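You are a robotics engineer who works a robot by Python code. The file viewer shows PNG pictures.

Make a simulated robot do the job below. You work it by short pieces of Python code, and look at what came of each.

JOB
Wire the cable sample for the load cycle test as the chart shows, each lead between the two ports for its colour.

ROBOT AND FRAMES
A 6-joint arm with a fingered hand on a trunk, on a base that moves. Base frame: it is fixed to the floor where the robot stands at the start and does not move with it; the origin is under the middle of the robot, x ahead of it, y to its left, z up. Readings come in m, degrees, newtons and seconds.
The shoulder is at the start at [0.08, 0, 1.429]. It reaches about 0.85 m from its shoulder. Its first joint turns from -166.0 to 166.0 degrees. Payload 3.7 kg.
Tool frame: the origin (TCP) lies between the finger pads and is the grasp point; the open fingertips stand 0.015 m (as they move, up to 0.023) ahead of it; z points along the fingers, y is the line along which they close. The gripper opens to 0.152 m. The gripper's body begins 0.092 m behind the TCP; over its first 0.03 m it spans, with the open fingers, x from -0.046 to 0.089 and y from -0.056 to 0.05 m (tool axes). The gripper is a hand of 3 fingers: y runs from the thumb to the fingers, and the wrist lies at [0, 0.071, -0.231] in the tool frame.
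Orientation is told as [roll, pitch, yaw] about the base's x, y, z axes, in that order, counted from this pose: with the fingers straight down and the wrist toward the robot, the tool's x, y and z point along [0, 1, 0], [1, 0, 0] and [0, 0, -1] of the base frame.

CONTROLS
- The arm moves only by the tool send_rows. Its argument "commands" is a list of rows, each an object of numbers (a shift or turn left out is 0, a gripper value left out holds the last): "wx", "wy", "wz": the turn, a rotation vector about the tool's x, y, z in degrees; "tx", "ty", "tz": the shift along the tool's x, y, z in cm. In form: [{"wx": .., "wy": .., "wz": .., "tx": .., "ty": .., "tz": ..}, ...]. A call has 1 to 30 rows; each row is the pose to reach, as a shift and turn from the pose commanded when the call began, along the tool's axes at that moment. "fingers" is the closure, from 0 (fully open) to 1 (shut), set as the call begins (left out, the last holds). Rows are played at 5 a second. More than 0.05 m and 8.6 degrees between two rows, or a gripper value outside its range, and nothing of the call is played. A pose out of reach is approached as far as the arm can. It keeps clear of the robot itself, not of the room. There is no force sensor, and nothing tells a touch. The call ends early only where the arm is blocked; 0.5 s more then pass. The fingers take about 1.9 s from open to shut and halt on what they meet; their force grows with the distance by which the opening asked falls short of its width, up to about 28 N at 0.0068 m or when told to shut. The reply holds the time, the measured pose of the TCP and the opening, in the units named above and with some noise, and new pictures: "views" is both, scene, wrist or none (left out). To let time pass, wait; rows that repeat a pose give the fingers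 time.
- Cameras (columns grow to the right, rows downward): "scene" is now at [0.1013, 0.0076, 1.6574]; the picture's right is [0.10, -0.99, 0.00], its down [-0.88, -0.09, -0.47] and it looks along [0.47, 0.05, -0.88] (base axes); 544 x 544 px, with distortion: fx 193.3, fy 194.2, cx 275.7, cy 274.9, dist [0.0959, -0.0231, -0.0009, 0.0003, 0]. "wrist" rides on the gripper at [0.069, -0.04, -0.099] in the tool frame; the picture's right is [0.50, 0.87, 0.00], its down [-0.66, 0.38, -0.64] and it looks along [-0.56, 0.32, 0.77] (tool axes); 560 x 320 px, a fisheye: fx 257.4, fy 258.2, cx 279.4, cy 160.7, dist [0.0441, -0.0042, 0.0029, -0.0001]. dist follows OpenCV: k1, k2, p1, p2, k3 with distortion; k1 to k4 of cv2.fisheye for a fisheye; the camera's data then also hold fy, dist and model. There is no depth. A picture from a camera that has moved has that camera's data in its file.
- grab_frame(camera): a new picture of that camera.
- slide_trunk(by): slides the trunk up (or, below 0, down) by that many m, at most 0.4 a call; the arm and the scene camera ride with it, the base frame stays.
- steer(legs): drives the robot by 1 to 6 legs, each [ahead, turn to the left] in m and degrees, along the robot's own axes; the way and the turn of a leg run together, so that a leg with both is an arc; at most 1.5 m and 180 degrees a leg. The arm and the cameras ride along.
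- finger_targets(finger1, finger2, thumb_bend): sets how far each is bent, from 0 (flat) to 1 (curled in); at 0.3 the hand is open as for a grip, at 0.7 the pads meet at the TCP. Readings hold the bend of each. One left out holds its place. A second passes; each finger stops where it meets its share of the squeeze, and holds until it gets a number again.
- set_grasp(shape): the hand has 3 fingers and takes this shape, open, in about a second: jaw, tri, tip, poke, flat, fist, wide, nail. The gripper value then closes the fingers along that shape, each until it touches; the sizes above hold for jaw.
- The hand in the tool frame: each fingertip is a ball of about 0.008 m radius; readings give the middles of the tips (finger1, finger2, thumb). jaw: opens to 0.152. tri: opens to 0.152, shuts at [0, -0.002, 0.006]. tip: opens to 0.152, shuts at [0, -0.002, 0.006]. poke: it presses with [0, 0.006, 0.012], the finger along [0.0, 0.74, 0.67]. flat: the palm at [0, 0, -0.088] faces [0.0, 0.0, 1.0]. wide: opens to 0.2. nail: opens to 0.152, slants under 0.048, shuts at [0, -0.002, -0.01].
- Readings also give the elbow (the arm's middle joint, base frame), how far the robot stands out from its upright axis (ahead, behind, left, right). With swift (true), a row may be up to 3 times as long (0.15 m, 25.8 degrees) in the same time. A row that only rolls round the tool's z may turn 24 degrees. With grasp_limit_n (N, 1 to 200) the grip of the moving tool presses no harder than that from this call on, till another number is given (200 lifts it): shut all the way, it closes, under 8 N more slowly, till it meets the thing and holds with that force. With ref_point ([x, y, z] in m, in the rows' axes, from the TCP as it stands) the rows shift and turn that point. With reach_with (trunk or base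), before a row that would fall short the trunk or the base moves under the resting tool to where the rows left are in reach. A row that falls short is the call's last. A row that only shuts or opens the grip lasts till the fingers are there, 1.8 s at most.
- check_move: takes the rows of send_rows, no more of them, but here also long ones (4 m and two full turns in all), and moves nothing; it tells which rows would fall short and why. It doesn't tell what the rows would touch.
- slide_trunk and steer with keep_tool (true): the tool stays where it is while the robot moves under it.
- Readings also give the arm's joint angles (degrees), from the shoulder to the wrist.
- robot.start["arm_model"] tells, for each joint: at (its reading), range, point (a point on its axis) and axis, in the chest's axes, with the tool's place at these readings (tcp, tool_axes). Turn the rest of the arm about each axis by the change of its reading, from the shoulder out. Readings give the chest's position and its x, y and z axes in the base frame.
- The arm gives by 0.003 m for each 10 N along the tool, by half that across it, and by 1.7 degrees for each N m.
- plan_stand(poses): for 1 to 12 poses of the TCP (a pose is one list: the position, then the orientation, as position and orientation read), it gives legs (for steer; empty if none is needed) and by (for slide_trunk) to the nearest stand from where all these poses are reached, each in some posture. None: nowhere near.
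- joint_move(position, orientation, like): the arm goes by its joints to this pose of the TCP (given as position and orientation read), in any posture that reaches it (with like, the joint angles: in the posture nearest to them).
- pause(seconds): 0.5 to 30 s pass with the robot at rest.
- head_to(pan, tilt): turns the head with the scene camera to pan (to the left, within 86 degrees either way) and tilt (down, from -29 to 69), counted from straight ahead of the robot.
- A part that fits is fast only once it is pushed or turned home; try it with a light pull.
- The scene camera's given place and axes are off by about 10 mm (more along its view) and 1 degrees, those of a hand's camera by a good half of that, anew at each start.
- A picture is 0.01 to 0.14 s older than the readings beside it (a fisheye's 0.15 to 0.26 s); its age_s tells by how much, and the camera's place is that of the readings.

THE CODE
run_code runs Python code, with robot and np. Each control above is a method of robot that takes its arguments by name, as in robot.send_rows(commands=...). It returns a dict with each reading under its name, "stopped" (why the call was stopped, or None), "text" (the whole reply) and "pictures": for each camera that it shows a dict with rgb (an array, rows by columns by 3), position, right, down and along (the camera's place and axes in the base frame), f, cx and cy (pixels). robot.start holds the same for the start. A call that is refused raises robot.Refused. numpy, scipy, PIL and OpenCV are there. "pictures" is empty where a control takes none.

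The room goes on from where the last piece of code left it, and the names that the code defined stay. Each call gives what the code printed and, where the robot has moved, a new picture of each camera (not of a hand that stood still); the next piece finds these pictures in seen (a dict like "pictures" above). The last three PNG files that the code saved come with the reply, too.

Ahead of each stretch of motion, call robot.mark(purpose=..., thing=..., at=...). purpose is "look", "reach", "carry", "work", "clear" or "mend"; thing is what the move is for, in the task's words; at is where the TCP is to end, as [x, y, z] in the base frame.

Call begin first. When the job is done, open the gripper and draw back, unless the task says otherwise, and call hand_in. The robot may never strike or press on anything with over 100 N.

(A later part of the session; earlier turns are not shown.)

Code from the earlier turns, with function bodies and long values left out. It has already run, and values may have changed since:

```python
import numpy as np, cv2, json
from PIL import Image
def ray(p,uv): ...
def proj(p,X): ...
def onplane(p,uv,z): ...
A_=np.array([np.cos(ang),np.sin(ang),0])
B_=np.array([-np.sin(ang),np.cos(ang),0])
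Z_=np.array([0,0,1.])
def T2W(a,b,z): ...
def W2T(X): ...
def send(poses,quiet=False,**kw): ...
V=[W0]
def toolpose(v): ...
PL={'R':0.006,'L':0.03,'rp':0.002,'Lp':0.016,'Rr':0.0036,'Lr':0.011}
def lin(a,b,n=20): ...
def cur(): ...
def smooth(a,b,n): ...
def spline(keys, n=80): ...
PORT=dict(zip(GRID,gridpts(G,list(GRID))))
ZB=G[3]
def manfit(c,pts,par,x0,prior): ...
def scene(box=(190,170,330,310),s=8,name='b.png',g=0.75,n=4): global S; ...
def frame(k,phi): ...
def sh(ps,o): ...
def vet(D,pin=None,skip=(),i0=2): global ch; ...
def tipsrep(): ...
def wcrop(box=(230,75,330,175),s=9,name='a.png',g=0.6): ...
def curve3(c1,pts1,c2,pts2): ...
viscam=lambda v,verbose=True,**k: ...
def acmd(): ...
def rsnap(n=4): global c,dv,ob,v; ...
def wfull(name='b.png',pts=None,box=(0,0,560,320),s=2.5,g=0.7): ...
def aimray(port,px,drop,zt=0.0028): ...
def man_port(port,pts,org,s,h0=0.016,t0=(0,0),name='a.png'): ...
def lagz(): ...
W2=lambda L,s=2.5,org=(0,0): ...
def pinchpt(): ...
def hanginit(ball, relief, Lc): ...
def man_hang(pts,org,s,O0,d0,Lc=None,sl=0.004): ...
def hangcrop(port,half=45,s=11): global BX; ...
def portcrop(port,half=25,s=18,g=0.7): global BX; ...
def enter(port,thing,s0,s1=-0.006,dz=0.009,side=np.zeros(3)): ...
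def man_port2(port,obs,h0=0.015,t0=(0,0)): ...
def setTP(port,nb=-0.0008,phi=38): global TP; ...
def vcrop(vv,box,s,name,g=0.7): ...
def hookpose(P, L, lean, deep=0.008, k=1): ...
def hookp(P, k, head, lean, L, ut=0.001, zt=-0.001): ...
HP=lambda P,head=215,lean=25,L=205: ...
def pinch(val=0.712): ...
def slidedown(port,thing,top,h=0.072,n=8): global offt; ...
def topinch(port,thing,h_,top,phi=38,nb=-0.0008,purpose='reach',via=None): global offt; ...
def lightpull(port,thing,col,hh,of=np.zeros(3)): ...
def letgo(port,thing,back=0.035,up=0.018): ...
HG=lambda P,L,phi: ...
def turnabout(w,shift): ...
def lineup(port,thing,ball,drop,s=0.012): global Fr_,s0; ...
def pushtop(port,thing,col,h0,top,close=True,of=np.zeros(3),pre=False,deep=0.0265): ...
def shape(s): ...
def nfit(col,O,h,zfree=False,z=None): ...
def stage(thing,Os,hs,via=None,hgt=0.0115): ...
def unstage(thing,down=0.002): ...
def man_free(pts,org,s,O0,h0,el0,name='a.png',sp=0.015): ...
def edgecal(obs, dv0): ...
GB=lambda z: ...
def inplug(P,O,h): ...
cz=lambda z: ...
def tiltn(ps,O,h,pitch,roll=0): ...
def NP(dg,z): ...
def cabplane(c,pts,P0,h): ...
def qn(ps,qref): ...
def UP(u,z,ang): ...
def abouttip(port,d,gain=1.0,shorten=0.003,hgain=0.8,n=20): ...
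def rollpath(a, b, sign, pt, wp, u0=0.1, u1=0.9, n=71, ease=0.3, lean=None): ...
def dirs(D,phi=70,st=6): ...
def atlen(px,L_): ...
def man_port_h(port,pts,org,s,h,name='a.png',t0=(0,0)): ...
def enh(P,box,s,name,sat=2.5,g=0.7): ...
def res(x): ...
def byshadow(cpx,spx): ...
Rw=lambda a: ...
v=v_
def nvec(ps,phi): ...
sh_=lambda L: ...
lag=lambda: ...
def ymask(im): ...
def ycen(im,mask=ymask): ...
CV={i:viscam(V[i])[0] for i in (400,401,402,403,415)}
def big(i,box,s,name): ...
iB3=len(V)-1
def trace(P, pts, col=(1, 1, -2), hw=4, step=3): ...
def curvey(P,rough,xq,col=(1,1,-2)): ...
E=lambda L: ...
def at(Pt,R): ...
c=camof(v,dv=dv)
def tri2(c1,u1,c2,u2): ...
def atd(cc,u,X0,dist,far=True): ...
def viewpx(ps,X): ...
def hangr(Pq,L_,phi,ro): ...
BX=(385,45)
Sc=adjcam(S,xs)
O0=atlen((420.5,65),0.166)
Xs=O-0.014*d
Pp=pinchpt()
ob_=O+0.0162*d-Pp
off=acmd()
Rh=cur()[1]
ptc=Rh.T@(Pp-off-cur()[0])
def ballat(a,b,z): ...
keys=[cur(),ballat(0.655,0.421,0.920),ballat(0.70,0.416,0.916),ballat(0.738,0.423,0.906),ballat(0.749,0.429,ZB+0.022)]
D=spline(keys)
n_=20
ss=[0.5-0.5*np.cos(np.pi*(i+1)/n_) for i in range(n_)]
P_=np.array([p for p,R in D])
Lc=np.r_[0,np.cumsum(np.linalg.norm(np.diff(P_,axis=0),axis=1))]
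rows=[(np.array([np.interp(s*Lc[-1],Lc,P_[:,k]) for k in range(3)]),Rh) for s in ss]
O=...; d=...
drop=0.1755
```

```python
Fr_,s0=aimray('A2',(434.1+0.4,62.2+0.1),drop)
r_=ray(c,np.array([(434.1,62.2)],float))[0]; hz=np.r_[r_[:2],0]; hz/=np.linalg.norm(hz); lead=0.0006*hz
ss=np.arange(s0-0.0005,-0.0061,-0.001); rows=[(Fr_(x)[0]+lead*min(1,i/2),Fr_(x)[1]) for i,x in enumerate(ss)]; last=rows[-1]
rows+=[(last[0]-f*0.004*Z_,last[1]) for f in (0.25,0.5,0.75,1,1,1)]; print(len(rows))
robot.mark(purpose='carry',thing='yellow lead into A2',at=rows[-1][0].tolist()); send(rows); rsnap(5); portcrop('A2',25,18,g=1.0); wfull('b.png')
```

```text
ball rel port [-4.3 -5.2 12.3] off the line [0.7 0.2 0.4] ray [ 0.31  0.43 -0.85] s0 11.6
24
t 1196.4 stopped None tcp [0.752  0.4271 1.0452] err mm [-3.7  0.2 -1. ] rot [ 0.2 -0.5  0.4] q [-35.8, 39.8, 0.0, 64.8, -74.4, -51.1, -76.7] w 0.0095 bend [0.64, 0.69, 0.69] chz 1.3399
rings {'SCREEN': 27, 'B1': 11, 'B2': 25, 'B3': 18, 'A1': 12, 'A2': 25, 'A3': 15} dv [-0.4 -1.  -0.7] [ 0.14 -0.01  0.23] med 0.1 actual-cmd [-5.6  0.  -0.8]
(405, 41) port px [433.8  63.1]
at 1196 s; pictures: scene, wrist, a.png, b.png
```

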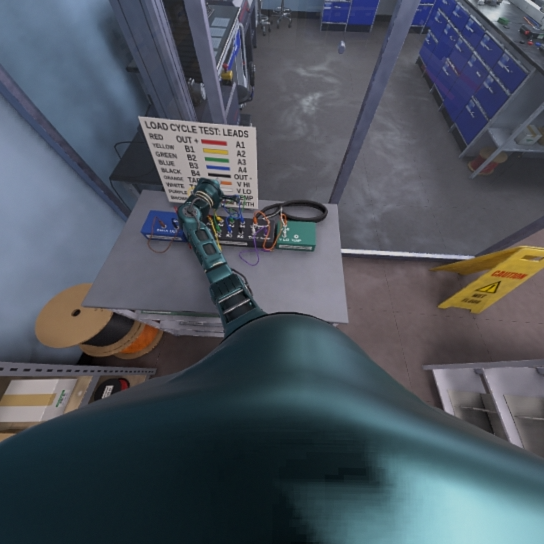

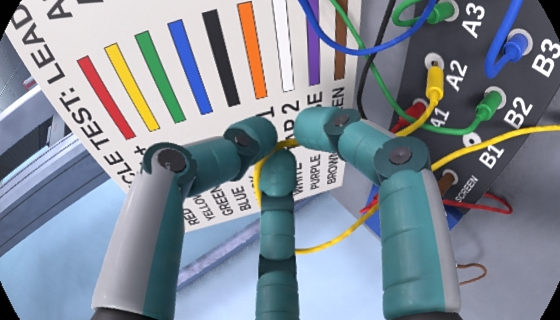

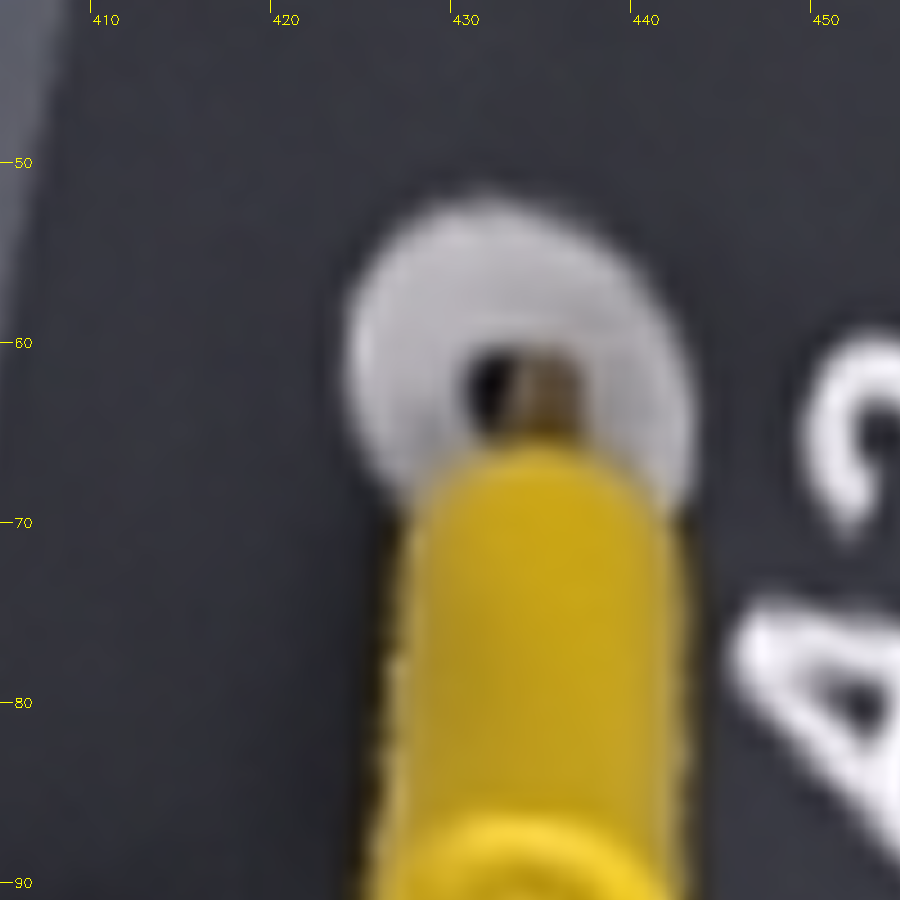

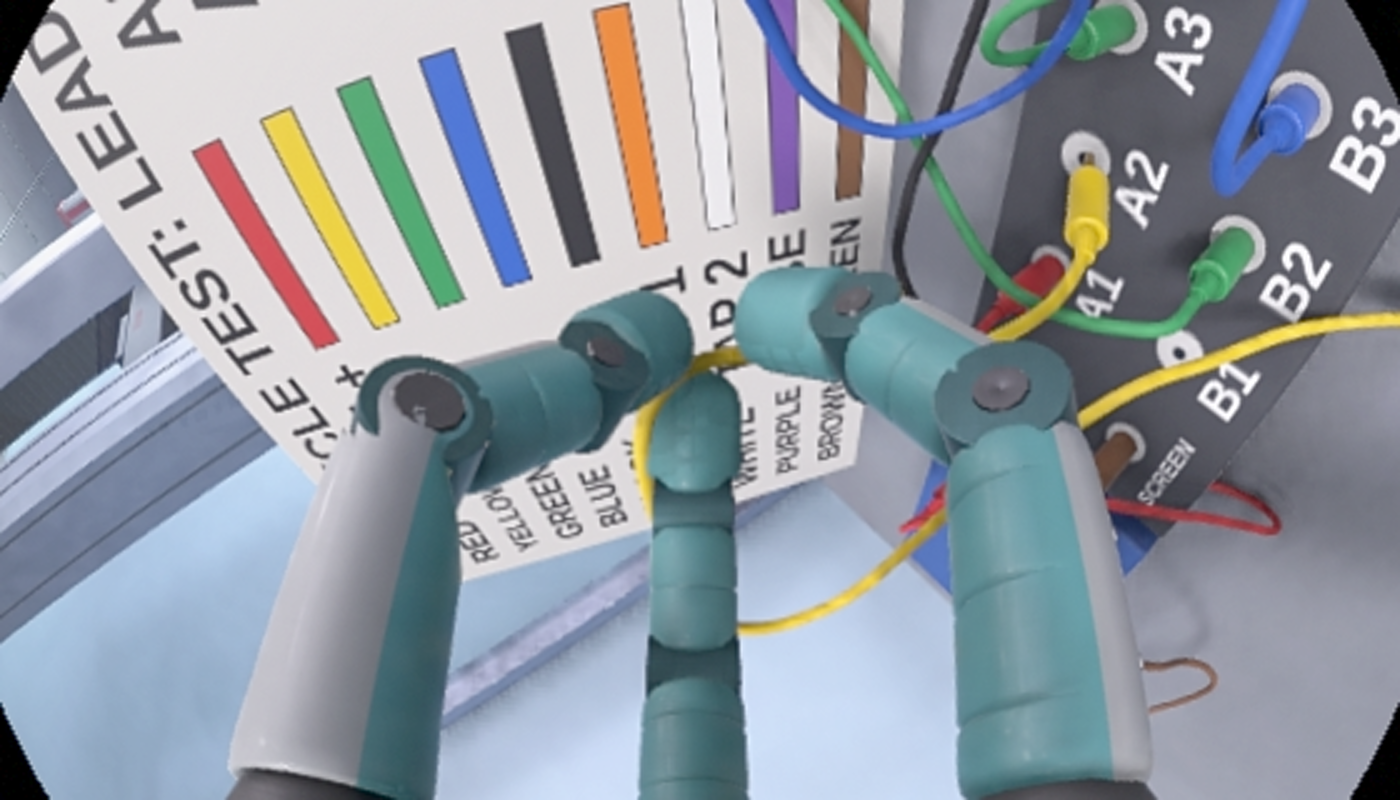

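```python
rsnap(6); BX=(410,50); wcrop((410,50,465,115),15,'a.png',1.0)
Xball=onplane(c,np.array([(435.4+0.4,62.4)]),PORT['A2'][2]+0.0015)[0]; print('ball rel port',W2T(Xball-PORT['A2'])*1000,'pinch rel port',W2T(pinchpt()-PORT['A2'])*1000)
for nm,e in (('a',A_),('b',B_),('z',Z_)): print(nm,(proj(c,PORT['A2']+0.001*e)-proj(c,PORT['A2']))[0].round(2))
print(proj(c,PORT['A2']))
```

```text
rings {'SCREEN': 27, 'B1': 11, 'B2': 25, 'B3': 18, 'A1': 12, 'A2': 25, 'A3': 15} dv [-0.4 -1.  -0.7] [ 0.14 -0.01  0.23] med 0.1 actual-cmd [-5.6  0.  -0.8]
ball rel port [-2.0972 -2.3221  1.5   ] pinch rel port [  2.8985  -7.6962 171.732 ]
a [-0.96 -0.5 ]
b [-0.29  0.97]
z [-0.49  0.31]
[[433.8421  63.1429]]
at 1196 s; pictures: a.png
```

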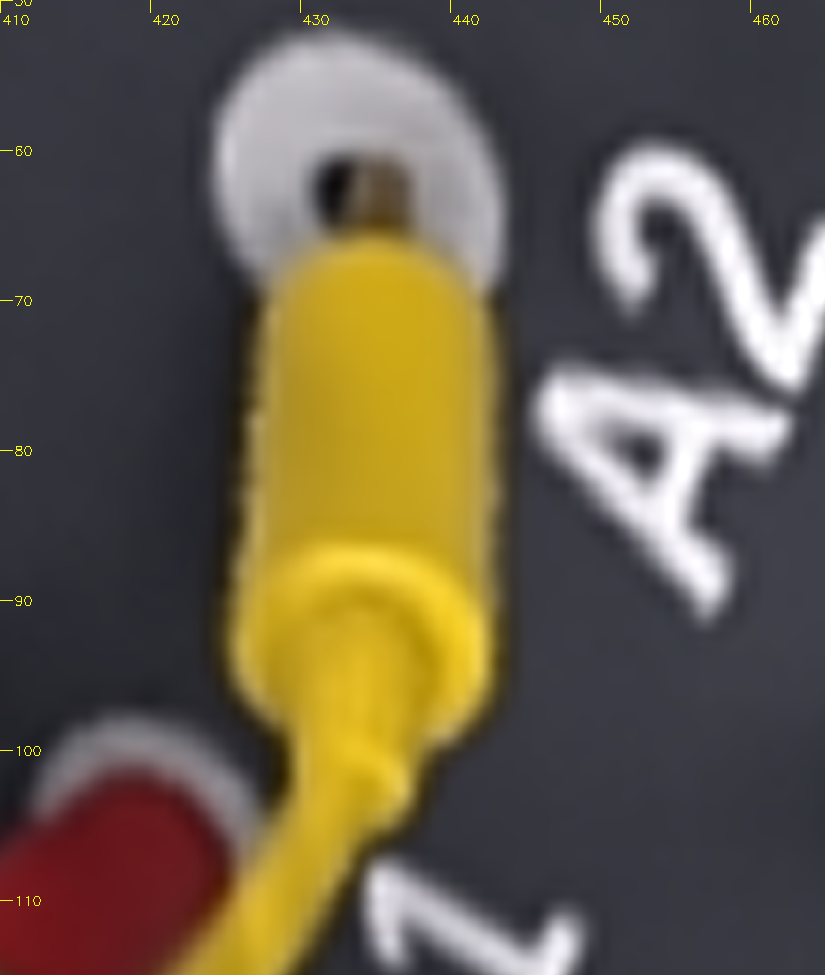

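```python
iA=len(V)-1; CV[iA]=c
gA=trace(v,W2([(1205,290),(1185,320),(1130,330),(1070,317),(1010,290),(965,230),(935,170),(905,110),(870,50),(840,10)]),col=(-1,2,-1),hw=4,step=6)
g422=W2([(1185,620),(1120,690),(1020,715),(920,712),(850,670),(800,595),(772,540)],4.3,(20,70)); g422=[g422[0]]+g422[2:]
r_=curve3(CV[422],g422[1:],c,gA); print(r_.round(4))
print(curve3(CV[405],W2([(780,470),(715,350)],4.3,(120,0)),c,gA).round(4))
print(curve3(CV[iB3],W2([(770,645),(720,665),(680,675)],4.3,(70,10)),c,gA).round(4))
O,d=man_port('A2',{'side':[(262,330),(245,470),(232,590),(495,330),(497,470),(495,590)],'front':[(290,270),(340,240),(400,240),(460,268)],'back':[(240,610),(290,560),(360,545),(440,570),(490,630),(470,715),(260,710)],'rel':[(335,745),(375,740),(410,775),(395,820)]},BX,15,h0=0.018,t0=(-20,8))
print(W2T(O-PORT['A2'])*1000,W2T(O-0.0383*d))
```

```text
[[0.7197 0.4474 0.9416 0.3451]
 [0.7359 0.445  0.9499 0.512 ]
 [0.7499 0.4395 0.9506 0.1062]
 [0.7668 0.4344 0.9445 0.7007]
 [0.7773 0.4295 0.939  0.1874]]
[[0.7646 0.4421 0.9396 0.3456]
 [0.8015 0.4308 0.9215 0.0456]]
[[0.7032 0.4432 0.9337 0.0375]
 [0.705  0.4372 0.9448 0.0533]
 [0.6979 0.4251 0.9554 0.0938]]
manfit [ 14.9 -28.6   6.7  -1.1  -0.5] sd [0.9 0.4 0.7 0.3 0.4] rms 0.63
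[-7.8419  0.5583 13.0042] [0.731  0.443  0.9195]
at 1196 s; pictures: a.png
```

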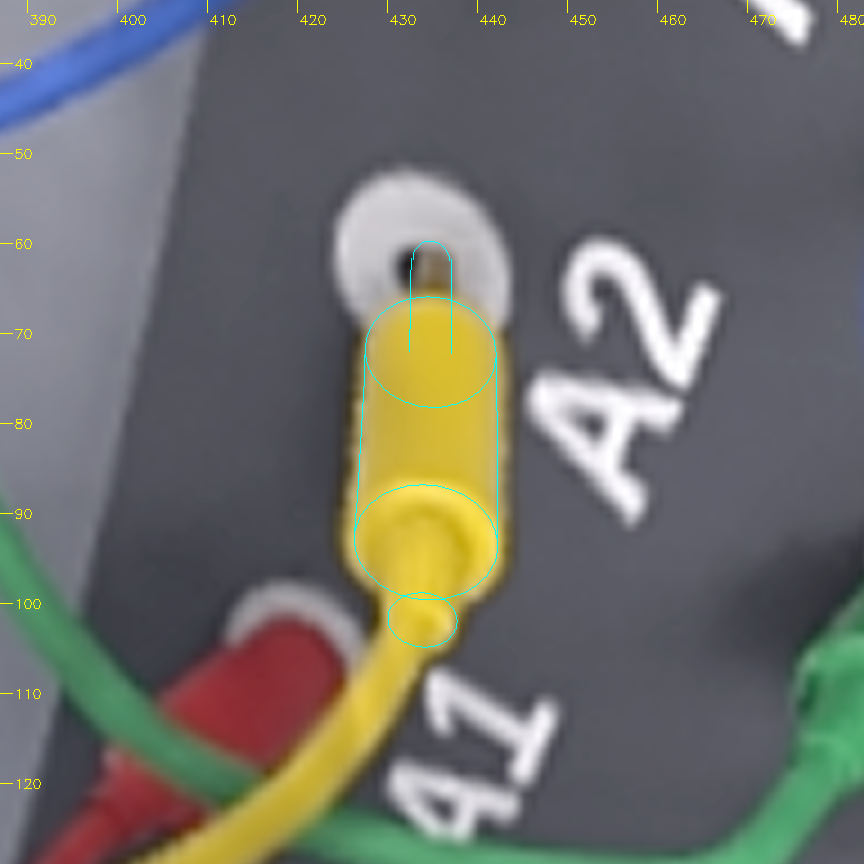

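```python
t1=(cur()[0]+0.0112*Z_,cur()[1]); robot.mark(purpose='mend',thing='yellow lead into A2',at=t1[0].tolist()); send(smooth(cur(),t1,6)+[t1]*6); rsnap(6); portcrop('A2',25,18,g=1.0); wfull('b.png'); print('pinch rel port',W2T(pinchpt()-PORT['A2'])*1000)
```

```text
t 1198.9 stopped None tcp [0.7503 0.4274 1.0556] err mm [-5.4  0.4 -1.8] rot [ 0.2 -0.5  0.4] q [-35.8, 40.1, 0.0, 66.7, -72.8, -51.8, -79.4] w 0.0095 bend [0.64, 0.69, 0.69] chz 1.3399
rings {'SCREEN': 25, 'B1': 15, 'B2': 25, 'B3': 18, 'A1': 15, 'A2': 25, 'A3': 14} dv [-0.7 -0.5  0.1] [ 0.1  -0.01  0.19] med 0.12 actual-cmd [-5.9  0.7 -0.1]
(411, 37) port px [439.3  59.2]
pinch rel port [  2.6022  -6.9956 183.5282]
at 1199 s; pictures: scene, wrist, a.png, b.png
```

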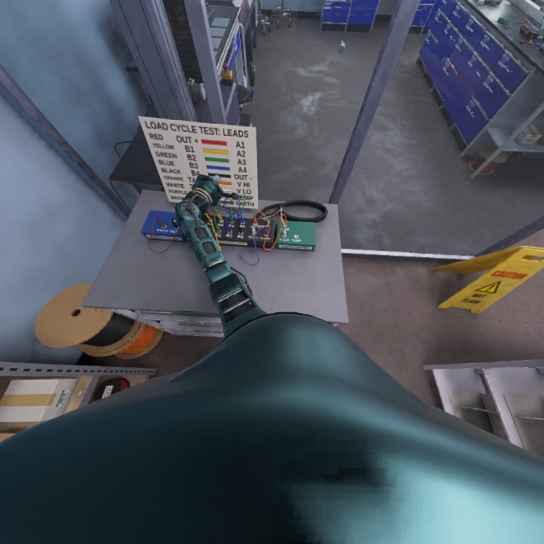

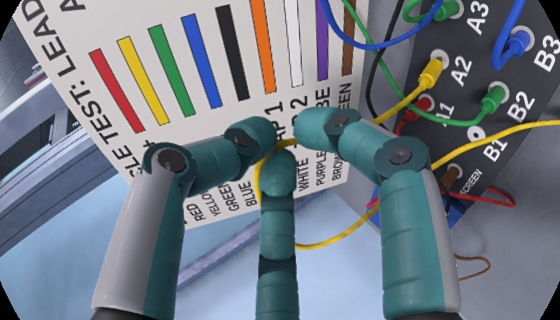

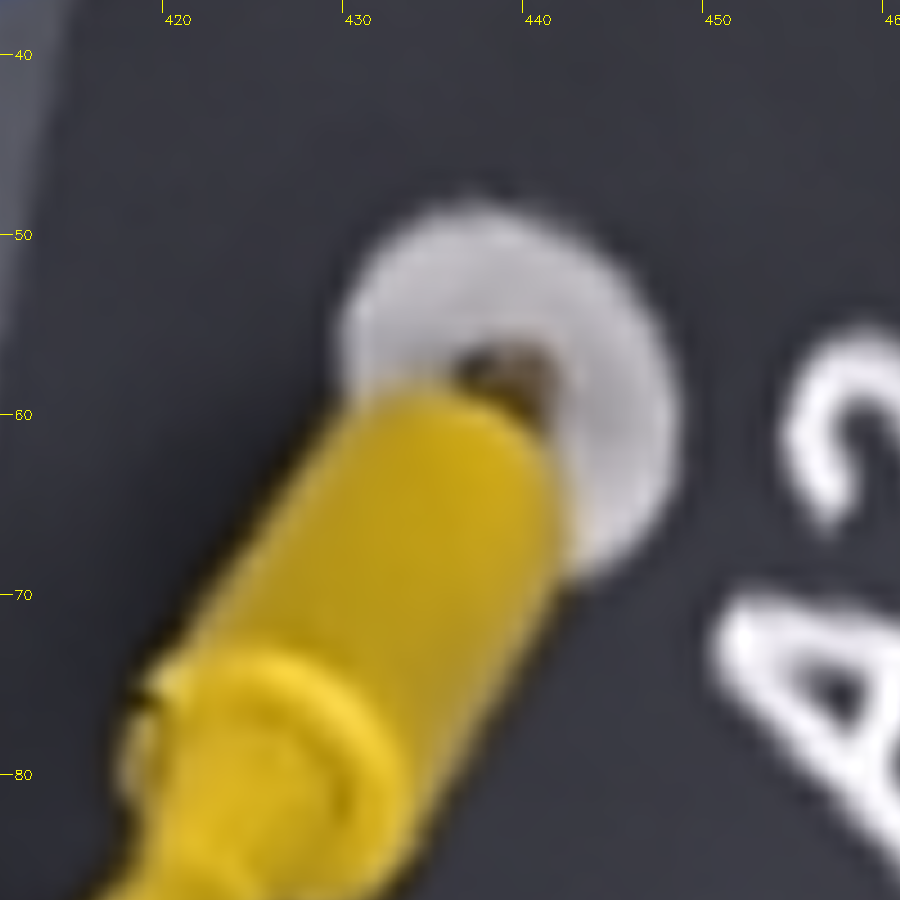

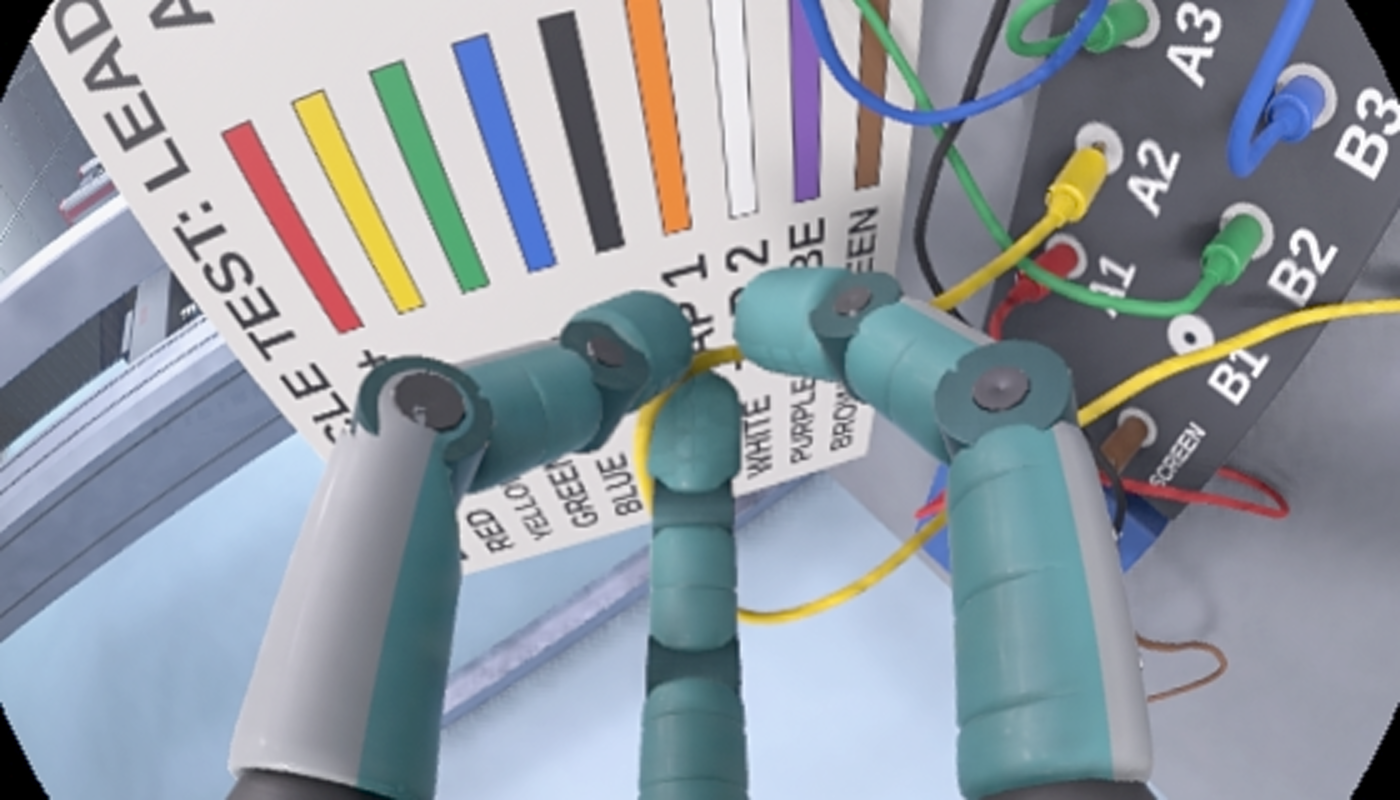

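```python
t1=(cur()[0]+0.0045*Z_+T2W(-0.0018,-0.0028,0),cur()[1]); robot.mark(purpose='mend',thing='yellow lead into A2',at=t1[0].tolist()); send(smooth(cur(),t1,6)+[t1]*8); rsnap(6); portcrop('A2',25,18,g=1.0); print('pinch rel port',W2T(pinchpt()-PORT['A2'])*1000)
```

```text
t 1201.8 stopped None tcp [0.7486 0.4252 1.0617] err mm [-5.3  1.  -0.2] rot [ 0.2 -0.5  0.4] q [-35.8, 39.6, 0.0, 68.8, -71.5, -52.2, -81.4] w 0.0095 bend [0.64, 0.69, 0.69] chz 1.3399
rings {'SCREEN': 27, 'B1': 14, 'B2': 26, 'B3': 19, 'A1': 21, 'A2': 27, 'A3': 14} dv [-0.1 -0.6 -1.1] [ 0.14 -0.01  0.16] med 0.1 actual-cmd [-6.6  1.   0.4]
(410, 36) port px [438.7  58.8]
pinch rel port [  0.145   -9.4606 188.5871]
at 1202 s; pictures: scene, wrist, a.png
```

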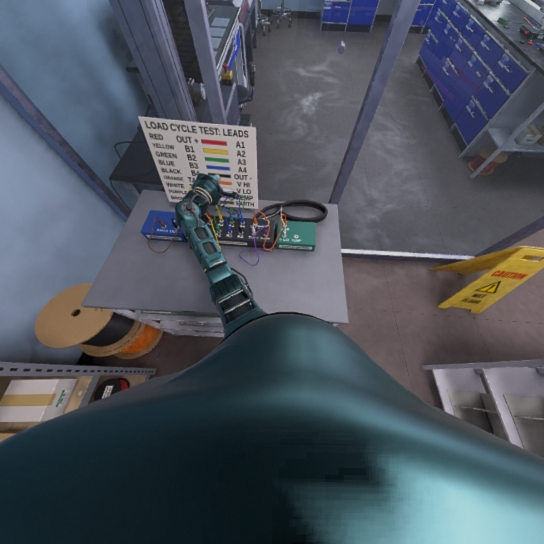

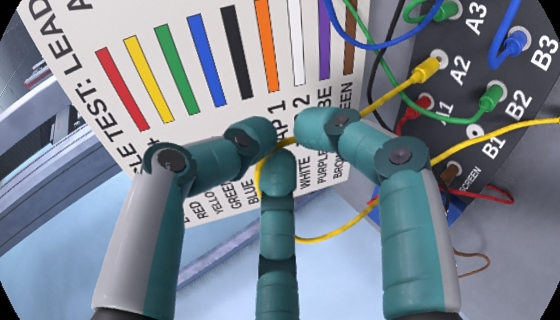

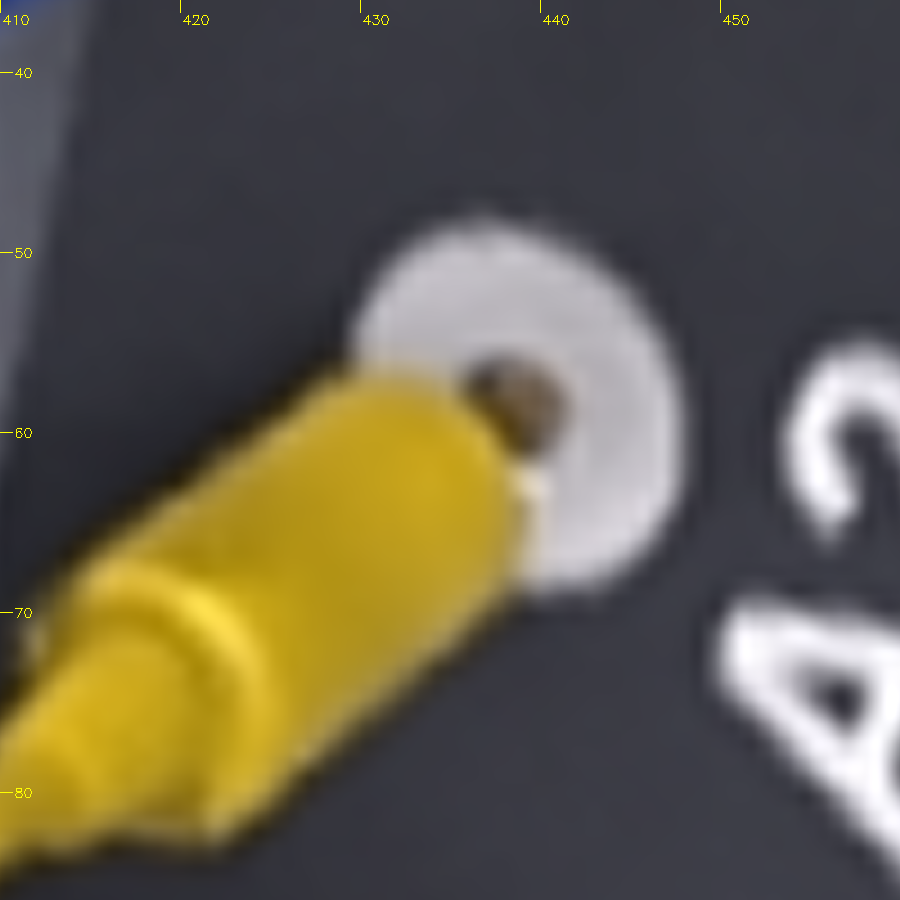

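```python
def fitball(cc,pts,org,s,zball,port,t0=(0,0),grow=1.055):
    P={k:[(org[0]+q[0]/s,org[1]+q[1]/s) for q in pts[k]] for k in pts}; pl=dict(PL); pl['R']=PL['R']*grow
    def par(x):
        d=T2W(-np.tan(np.radians(x[2]*1000)),-np.tan(np.radians(x[3]*1000)),-1.); d/=np.linalg.norm(d); B=PORT[port]+T2W(x[0],x[1],zball); return B-0.0162*d,d,pl
    x=manfit(cc,P,par,np.array([0,0,t0[0]/1000,t0[1]/1000]),lambda x:x[:2]/0.02); return par(x)[:2]
c_prev=viscam(V[-2])[0]
pp={'side':[(340,405),(265,515),(190,625),(550,595),(480,715),(420,820)],'front':[(385,388),(440,386),(500,415),(550,460),(570,530)],'back':[(125,740),(170,675),(250,645),(330,670),(395,750),(405,820)],'apex':[(520,343),(550,355),(561,385)]}
Op,dp_=fitball(c_prev,pp,(411,37),18,0.0018,'A2',(-12,3))
pn={'side':[(300,395),(200,475),(100,555),(490,615),(390,705),(280,800)],'front':[(345,372),(400,373),(460,405),(510,470),(528,530),(515,585)],'back':[(90,567),(150,562),(215,595),(262,665),(275,750),(225,835)],'apex':[(535,362),(558,385),(567,415),(555,445)]}
for z in (0.0005,0.005): On,dn=fitball(c,pn,(410,36),18,z,'A2',(-4,0))
scene((205,205,240,235),28,'b.png',0.8,10); wfull('a.png',box=(330,30,500,150),s=8)
```

```text
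rings {'SCREEN': 25, 'B1': 15, 'B2': 25, 'B3': 18, 'A1': 15, 'A2': 25, 'A3': 14} dv [-0.7 -0.5  0.1] [ 0.1  -0.01  0.19] med 0.12 actual-cmd [-5.9  0.7 -0.1]
manfit [ -1.2  -2.5 -11.5   3.4] sd [0.2 0.2 0.4 0.4] rms 0.33
manfit [-0.9 -1.  -2.7  1.1] sd [0.2 0.2 0.4 0.4] rms 0.39
manfit [-2.4 -3.1 -3.   0.6] sd [0.2 0.2 0.4 0.4] rms 0.31
at 1202 s; pictures: b.png, a.png
```

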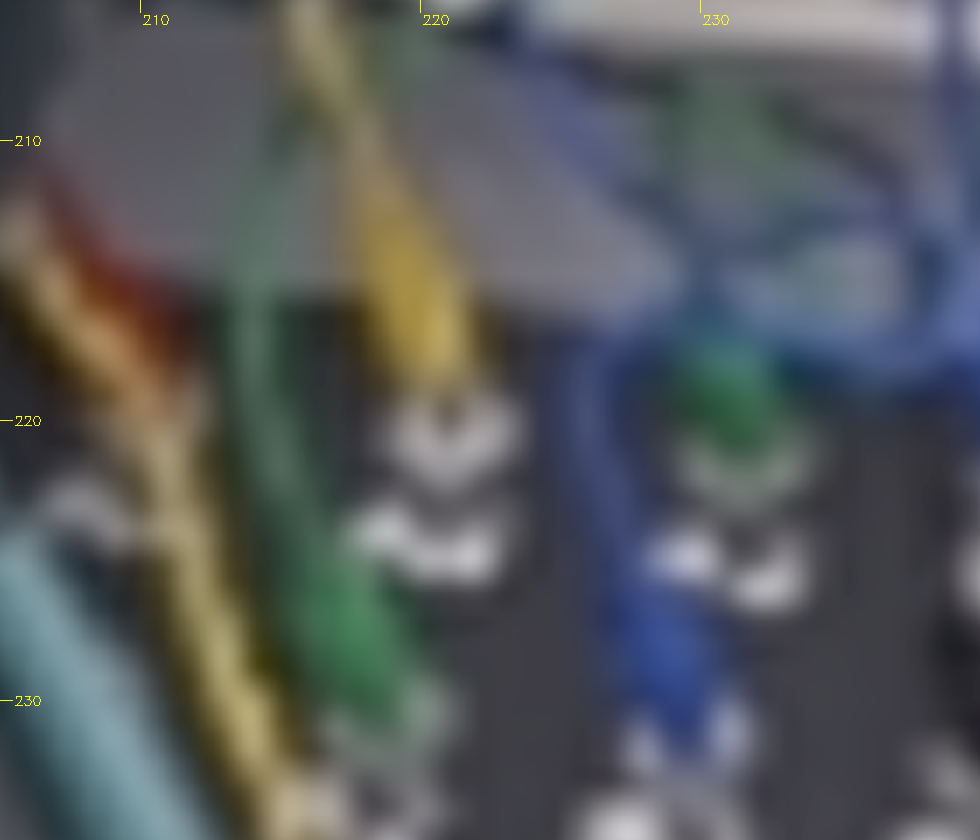

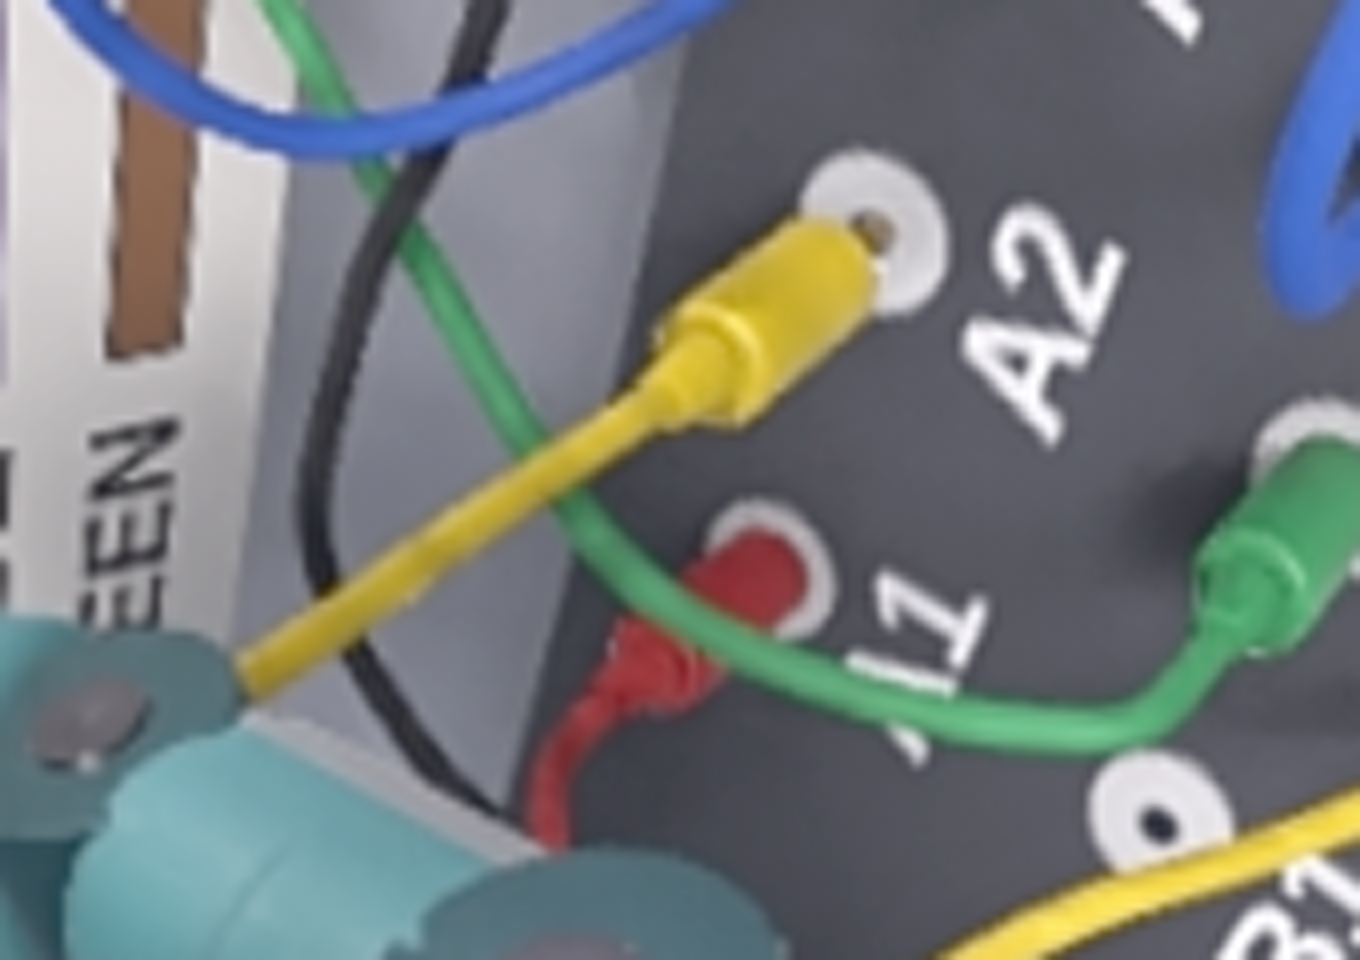

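```python
t1=turnabout(np.radians(13)*A_*np.sign((np.cross(A_,-Z_))@B_),T2W(-0.002,-0.022,0.001)); print((np.cross(A_,-Z_))@B_); D=lin(cur(),t1,20); vet(D)
print('old d',W2T(cur()[1]@frame(1,54)[:,2]).round(2),'new d',W2T(t1[1]@frame(1,54)[:,2]).round(2)); print(viewpx(sh(t1,-acmd()),PORT['A2'])[0])
```

```text
1.0
q end [-32.  36.   0.  76. -62. -51. -77.] margin 62.6 min|q6| 51.0 {'table': (200, 22, 19), 'box': (150, 2, 17), 'chart': (48, 12, 2), 'plugs': (111, 4, 17)}
old d [ 0.09 -0.22 -0.97] new d [ 0.09 -0.   -1.  ]
[[442.4759  36.4665]]
at 1202 s; pictures: none, as the robot has not moved
```

```python
for j in range(len(V)-8,len(V)):
    w=V[j]; cc=viscam(w)[0]; im=w['rgb'].astype(int); g_=(im[...,1]-np.maximum(im[...,0],im[...,2]))>22
    ys,xs_=np.nonzero(g_[20:140,350:470]); U=np.c_[xs_+350,ys+20].astype(float); X=W2T(onplane(cc,U,0.945))
    print(j,'pinch',W2T(toolpose(w)[0]).round(4),[round(float(np.mean(X[(abs(X[:,0]-a)<0.0015)&(X[:,1]>0.42)&(X[:,1]<0.46),1])),4) for a in (0.735,0.745,0.765,0.772)])
```

```text
rings {'SCREEN': 12, 'B1': 36, 'B2': 26, 'A1': 13, 'A2': 22} dv [-0.8 -1.6 -0.2] [0.   0.03 0.03] med 0.1 actual-cmd [-6.4  0.4  0.4]
436 pinch [0.6035 0.4303 1.0994] [nan, nan, nan, nan]
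rings {'SCREEN': 27, 'B1': 18, 'B2': 25, 'B3': 24, 'A1': 20, 'A2': 28, 'A3': 16} dv [-0.6 -1.2 -1.2] [0.15 0.01 0.22] med 0.13 actual-cmd [-6.1 -0.3 -0.1]
437 pinch [0.7352 0.4169 1.0749] [0.446, 0.4454, 0.4328, 0.4271]
rings {'SCREEN': 27, 'B1': 19, 'B2': 25, 'B3': 24, 'A1': 20, 'A2': 28, 'A3': 16} dv [-0.6 -1.2 -1.2] [0.15 0.   0.22] med 0.12 actual-cmd [-6.1 -0.3 -0.2]
438 pinch [0.7352 0.4169 1.0749] [0.446, 0.4452, 0.4328, 0.4271]
rings {'SCREEN': 27, 'B1': 13, 'B2': 26, 'B3': 20, 'A1': 20, 'A2': 27, 'A3': 16} dv [-0.8 -0.9 -0.6] [ 0.17 -0.03  0.2 ] med 0.12 actual-cmd [-5.5  0.7  0. ]
439 pinch [0.7446 0.4204 1.0654] [0.4463, 0.4453, 0.4329, 0.4267]
rings {'SCREEN': 27, 'B1': 11, 'B2': 25, 'B3': 18, 'A1': 12, 'A2': 25, 'A3': 15} dv [-0.4 -1.  -0.7] [ 0.14 -0.01  0.23] med 0.1 actual-cmd [-5.6  0.  -0.8]
440 pinch [0.7505 0.428  1.0462] [0.4487, 0.4477, 0.4344, 0.4278]
rings {'SCREEN': 27, 'B1': 11, 'B2': 25, 'B3': 18, 'A1': 12, 'A2': 25, 'A3': 15} dv [-0.4 -1.  -0.7] [ 0.14 -0.01  0.23] med 0.1 actual-cmd [-5.6  0.  -0.8]
441 pinch [0.7505 0.428  1.0462] [0.4487, 0.4477, 0.4344, 0.4278]
rings {'SCREEN': 25, 'B1': 15, 'B2': 25, 'B3': 18, 'A1': 15, 'A2': 25, 'A3': 14} dv [-0.7 -0.5  0.1] [ 0.1  -0.01  0.19] med 0.12 actual-cmd [-5.9  0.7 -0.1]
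442 pinch [0.7505 0.4282 1.0572] [0.4483, 0.4483, 0.4354, 0.4293]
rings {'SCREEN': 27, 'B1': 14, 'B2': 26, 'B3': 19, 'A1': 21, 'A2': 27, 'A3': 14} dv [-0.1 -0.6 -1.1] [ 0.14 -0.01  0.16] med 0.1 actual-cmd [-6.6  1.   0.4]
443 pinch [0.7475 0.4258 1.0634] [0.4476, 0.4469, 0.4347, 0.4289]
at 1202 s; pictures: none, as the robot has not moved
```

```python
t1=(cur()[0]+T2W(0.003,0.009,0.0),cur()[1]); robot.mark(purpose='carry',thing='yellow lead into A2',at=t1[0].tolist()); send(smooth(cur(),t1,6)+[t1]*7); rsnap(6); portcrop('A2',25,18,g=1.0); print('pinch rel port',W2T(pinchpt()-PORT['A2'])*1000); wfull('b.png',box=(330,20,500,140),s=8)
```

```text
t 1204.5 stopped None tcp [0.7533 0.4342 1.0611] err mm [-3.6  1.  -0.8] rot [ 0.2 -0.5  0.4] q [-36.3, 41.4, 0.0, 65.3, -73.1, -52.2, -79.2] w 0.0095 bend [0.64, 0.69, 0.69] chz 1.3399
rings {'SCREEN': 22, 'B1': 18, 'B2': 25, 'B3': 10, 'A1': 20, 'A2': 24, 'A3': 10} dv [-0.7  0.6  0.1] [ 0.14 -0.01  0.3 ] med 0.11 actual-cmd [-4.8  0.8  0.2]
(417, 30) port px [445.3  52.7]
pinch rel port [  4.9443  -0.7233 188.4149]
at 1205 s; pictures: scene, wrist, a.png, b.png
```

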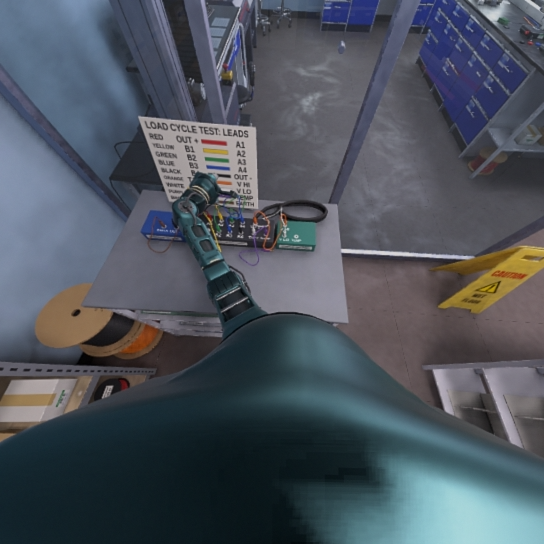

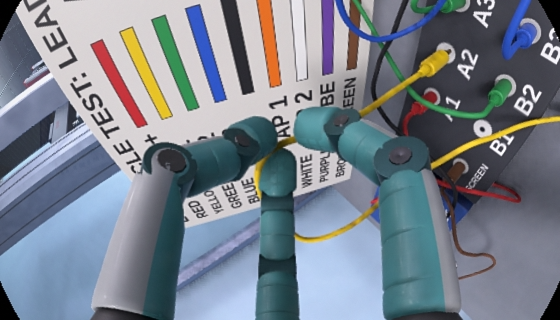

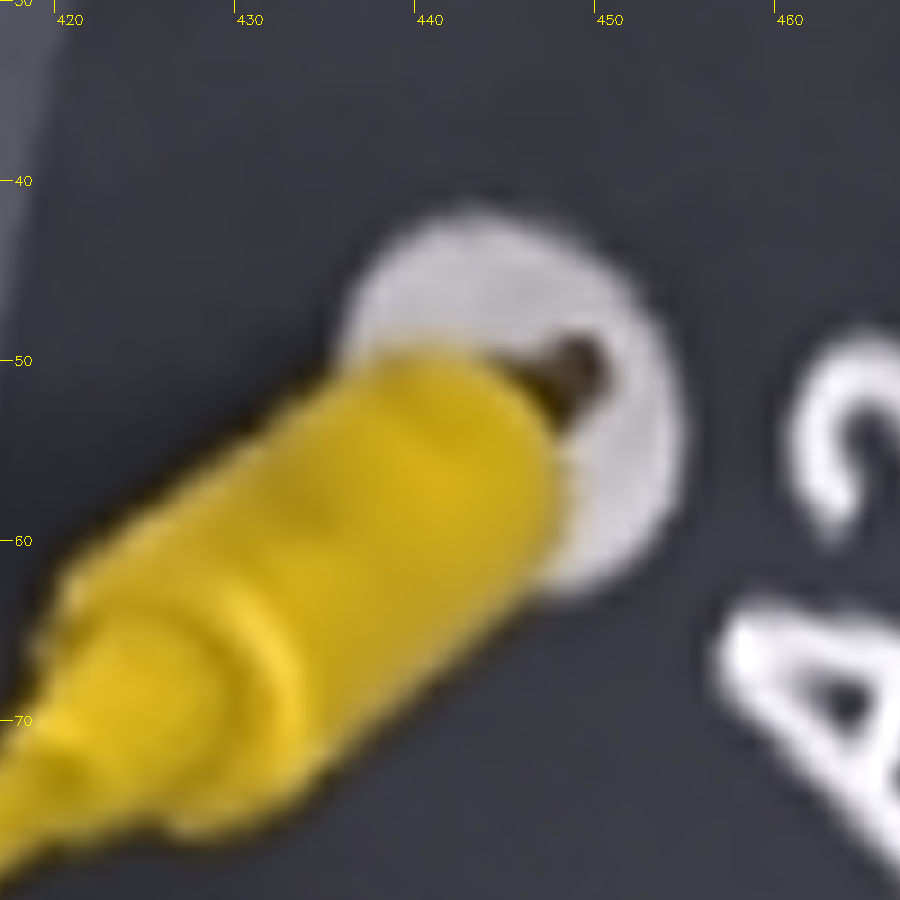

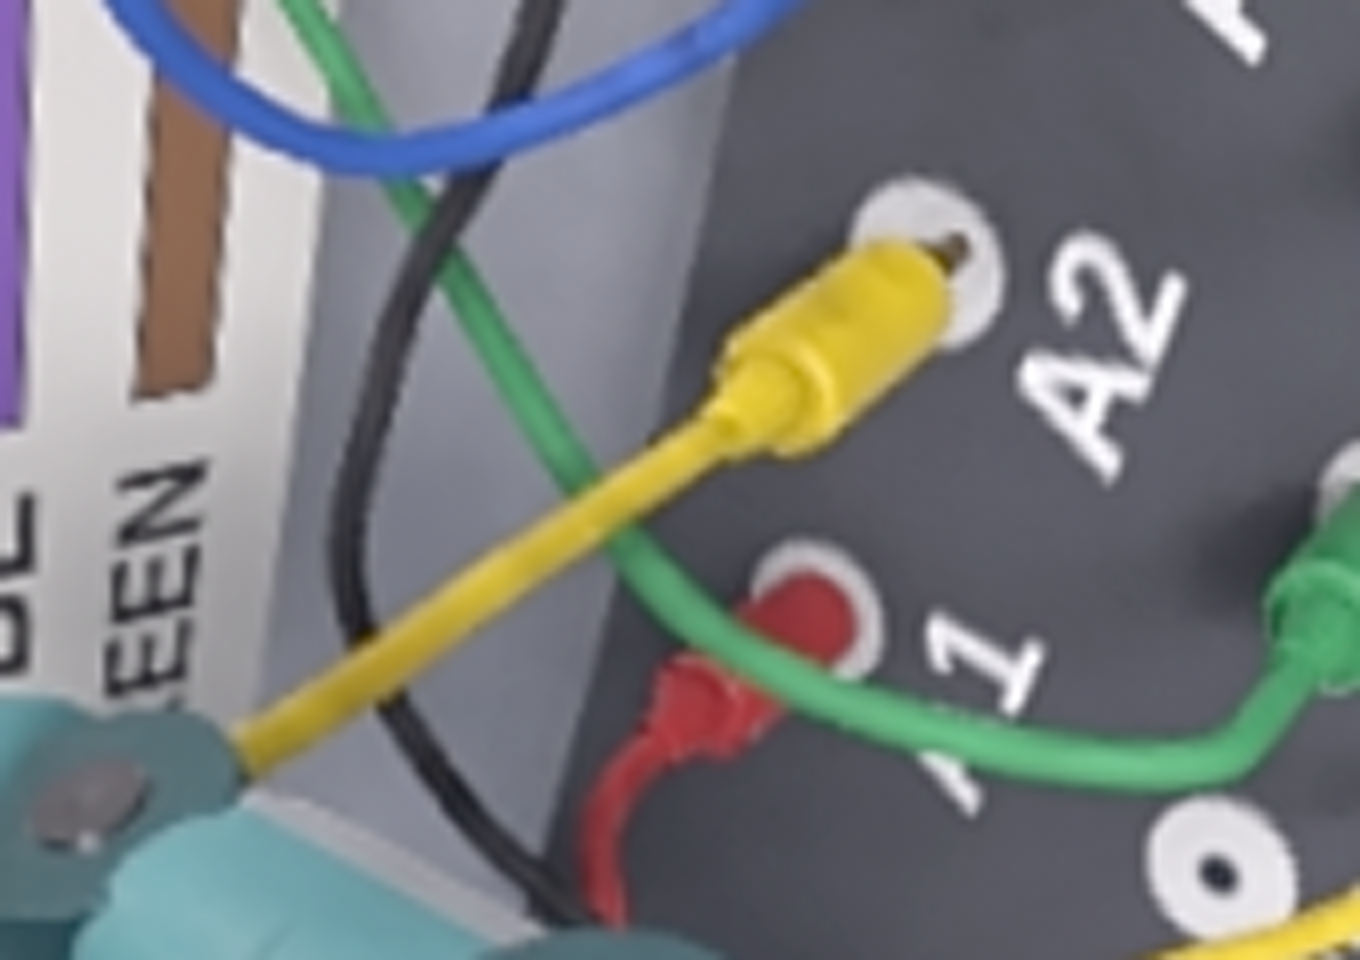

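```python
t1=turnabout(np.radians(13)*A_,T2W(-0.0065,-0.027,0.0015)); D=lin(cur(),t1,20); vet(D)
robot.mark(purpose='carry',thing='yellow lead into A2',at=t1[0].tolist()); send(smooth(cur(),t1,10)+[t1]*8); tipsrep(); rsnap(6); portcrop('A2',25,18,g=1.0); print('pinch rel port',W2T(pinchpt()-PORT['A2'])*1000); wfull('b.png')
```

```text
q end [-32.  36.   0.  76. -63. -52. -77.] margin 61.7 min|q6| 52.0 {'table': (201, 22, 19), 'box': (151, 2, 11), 'chart': (45, 12, 2), 'plugs': (111, 4, 18)}
t 1208.2 stopped None tcp [0.746  0.4074 1.0609] err mm [-4.5  1.3 -1.7] rot [ 0.  -0.1  0.5] q [-32.2, 35.4, 0.0, 76.7, -62.4, -51.3, -77.6] w 0.0095 bend [0.64, 0.69, 0.69] chz 1.3399
tips [[15.8, 8.6, 6.5], [-8.8, 5.4, 7.2], [0.1, -8.7, 6.3]] gap 16.7
rings {'SCREEN': 23, 'B1': 10, 'B2': 17, 'B3': 4, 'A1': 24, 'A2': 28, 'OUT-': 13} dv [-0.4 -2.3 -0.8] [ 0.12 -0.01  0.16] med 0.09 actual-cmd [-5.   0.7 -0.4]
(414, 11) port px [442.8  32.9]
pinch rel port [ -1.8476 -27.8052 189.165 ]
at 1208 s; pictures: scene, wrist, a.png, b.png
```

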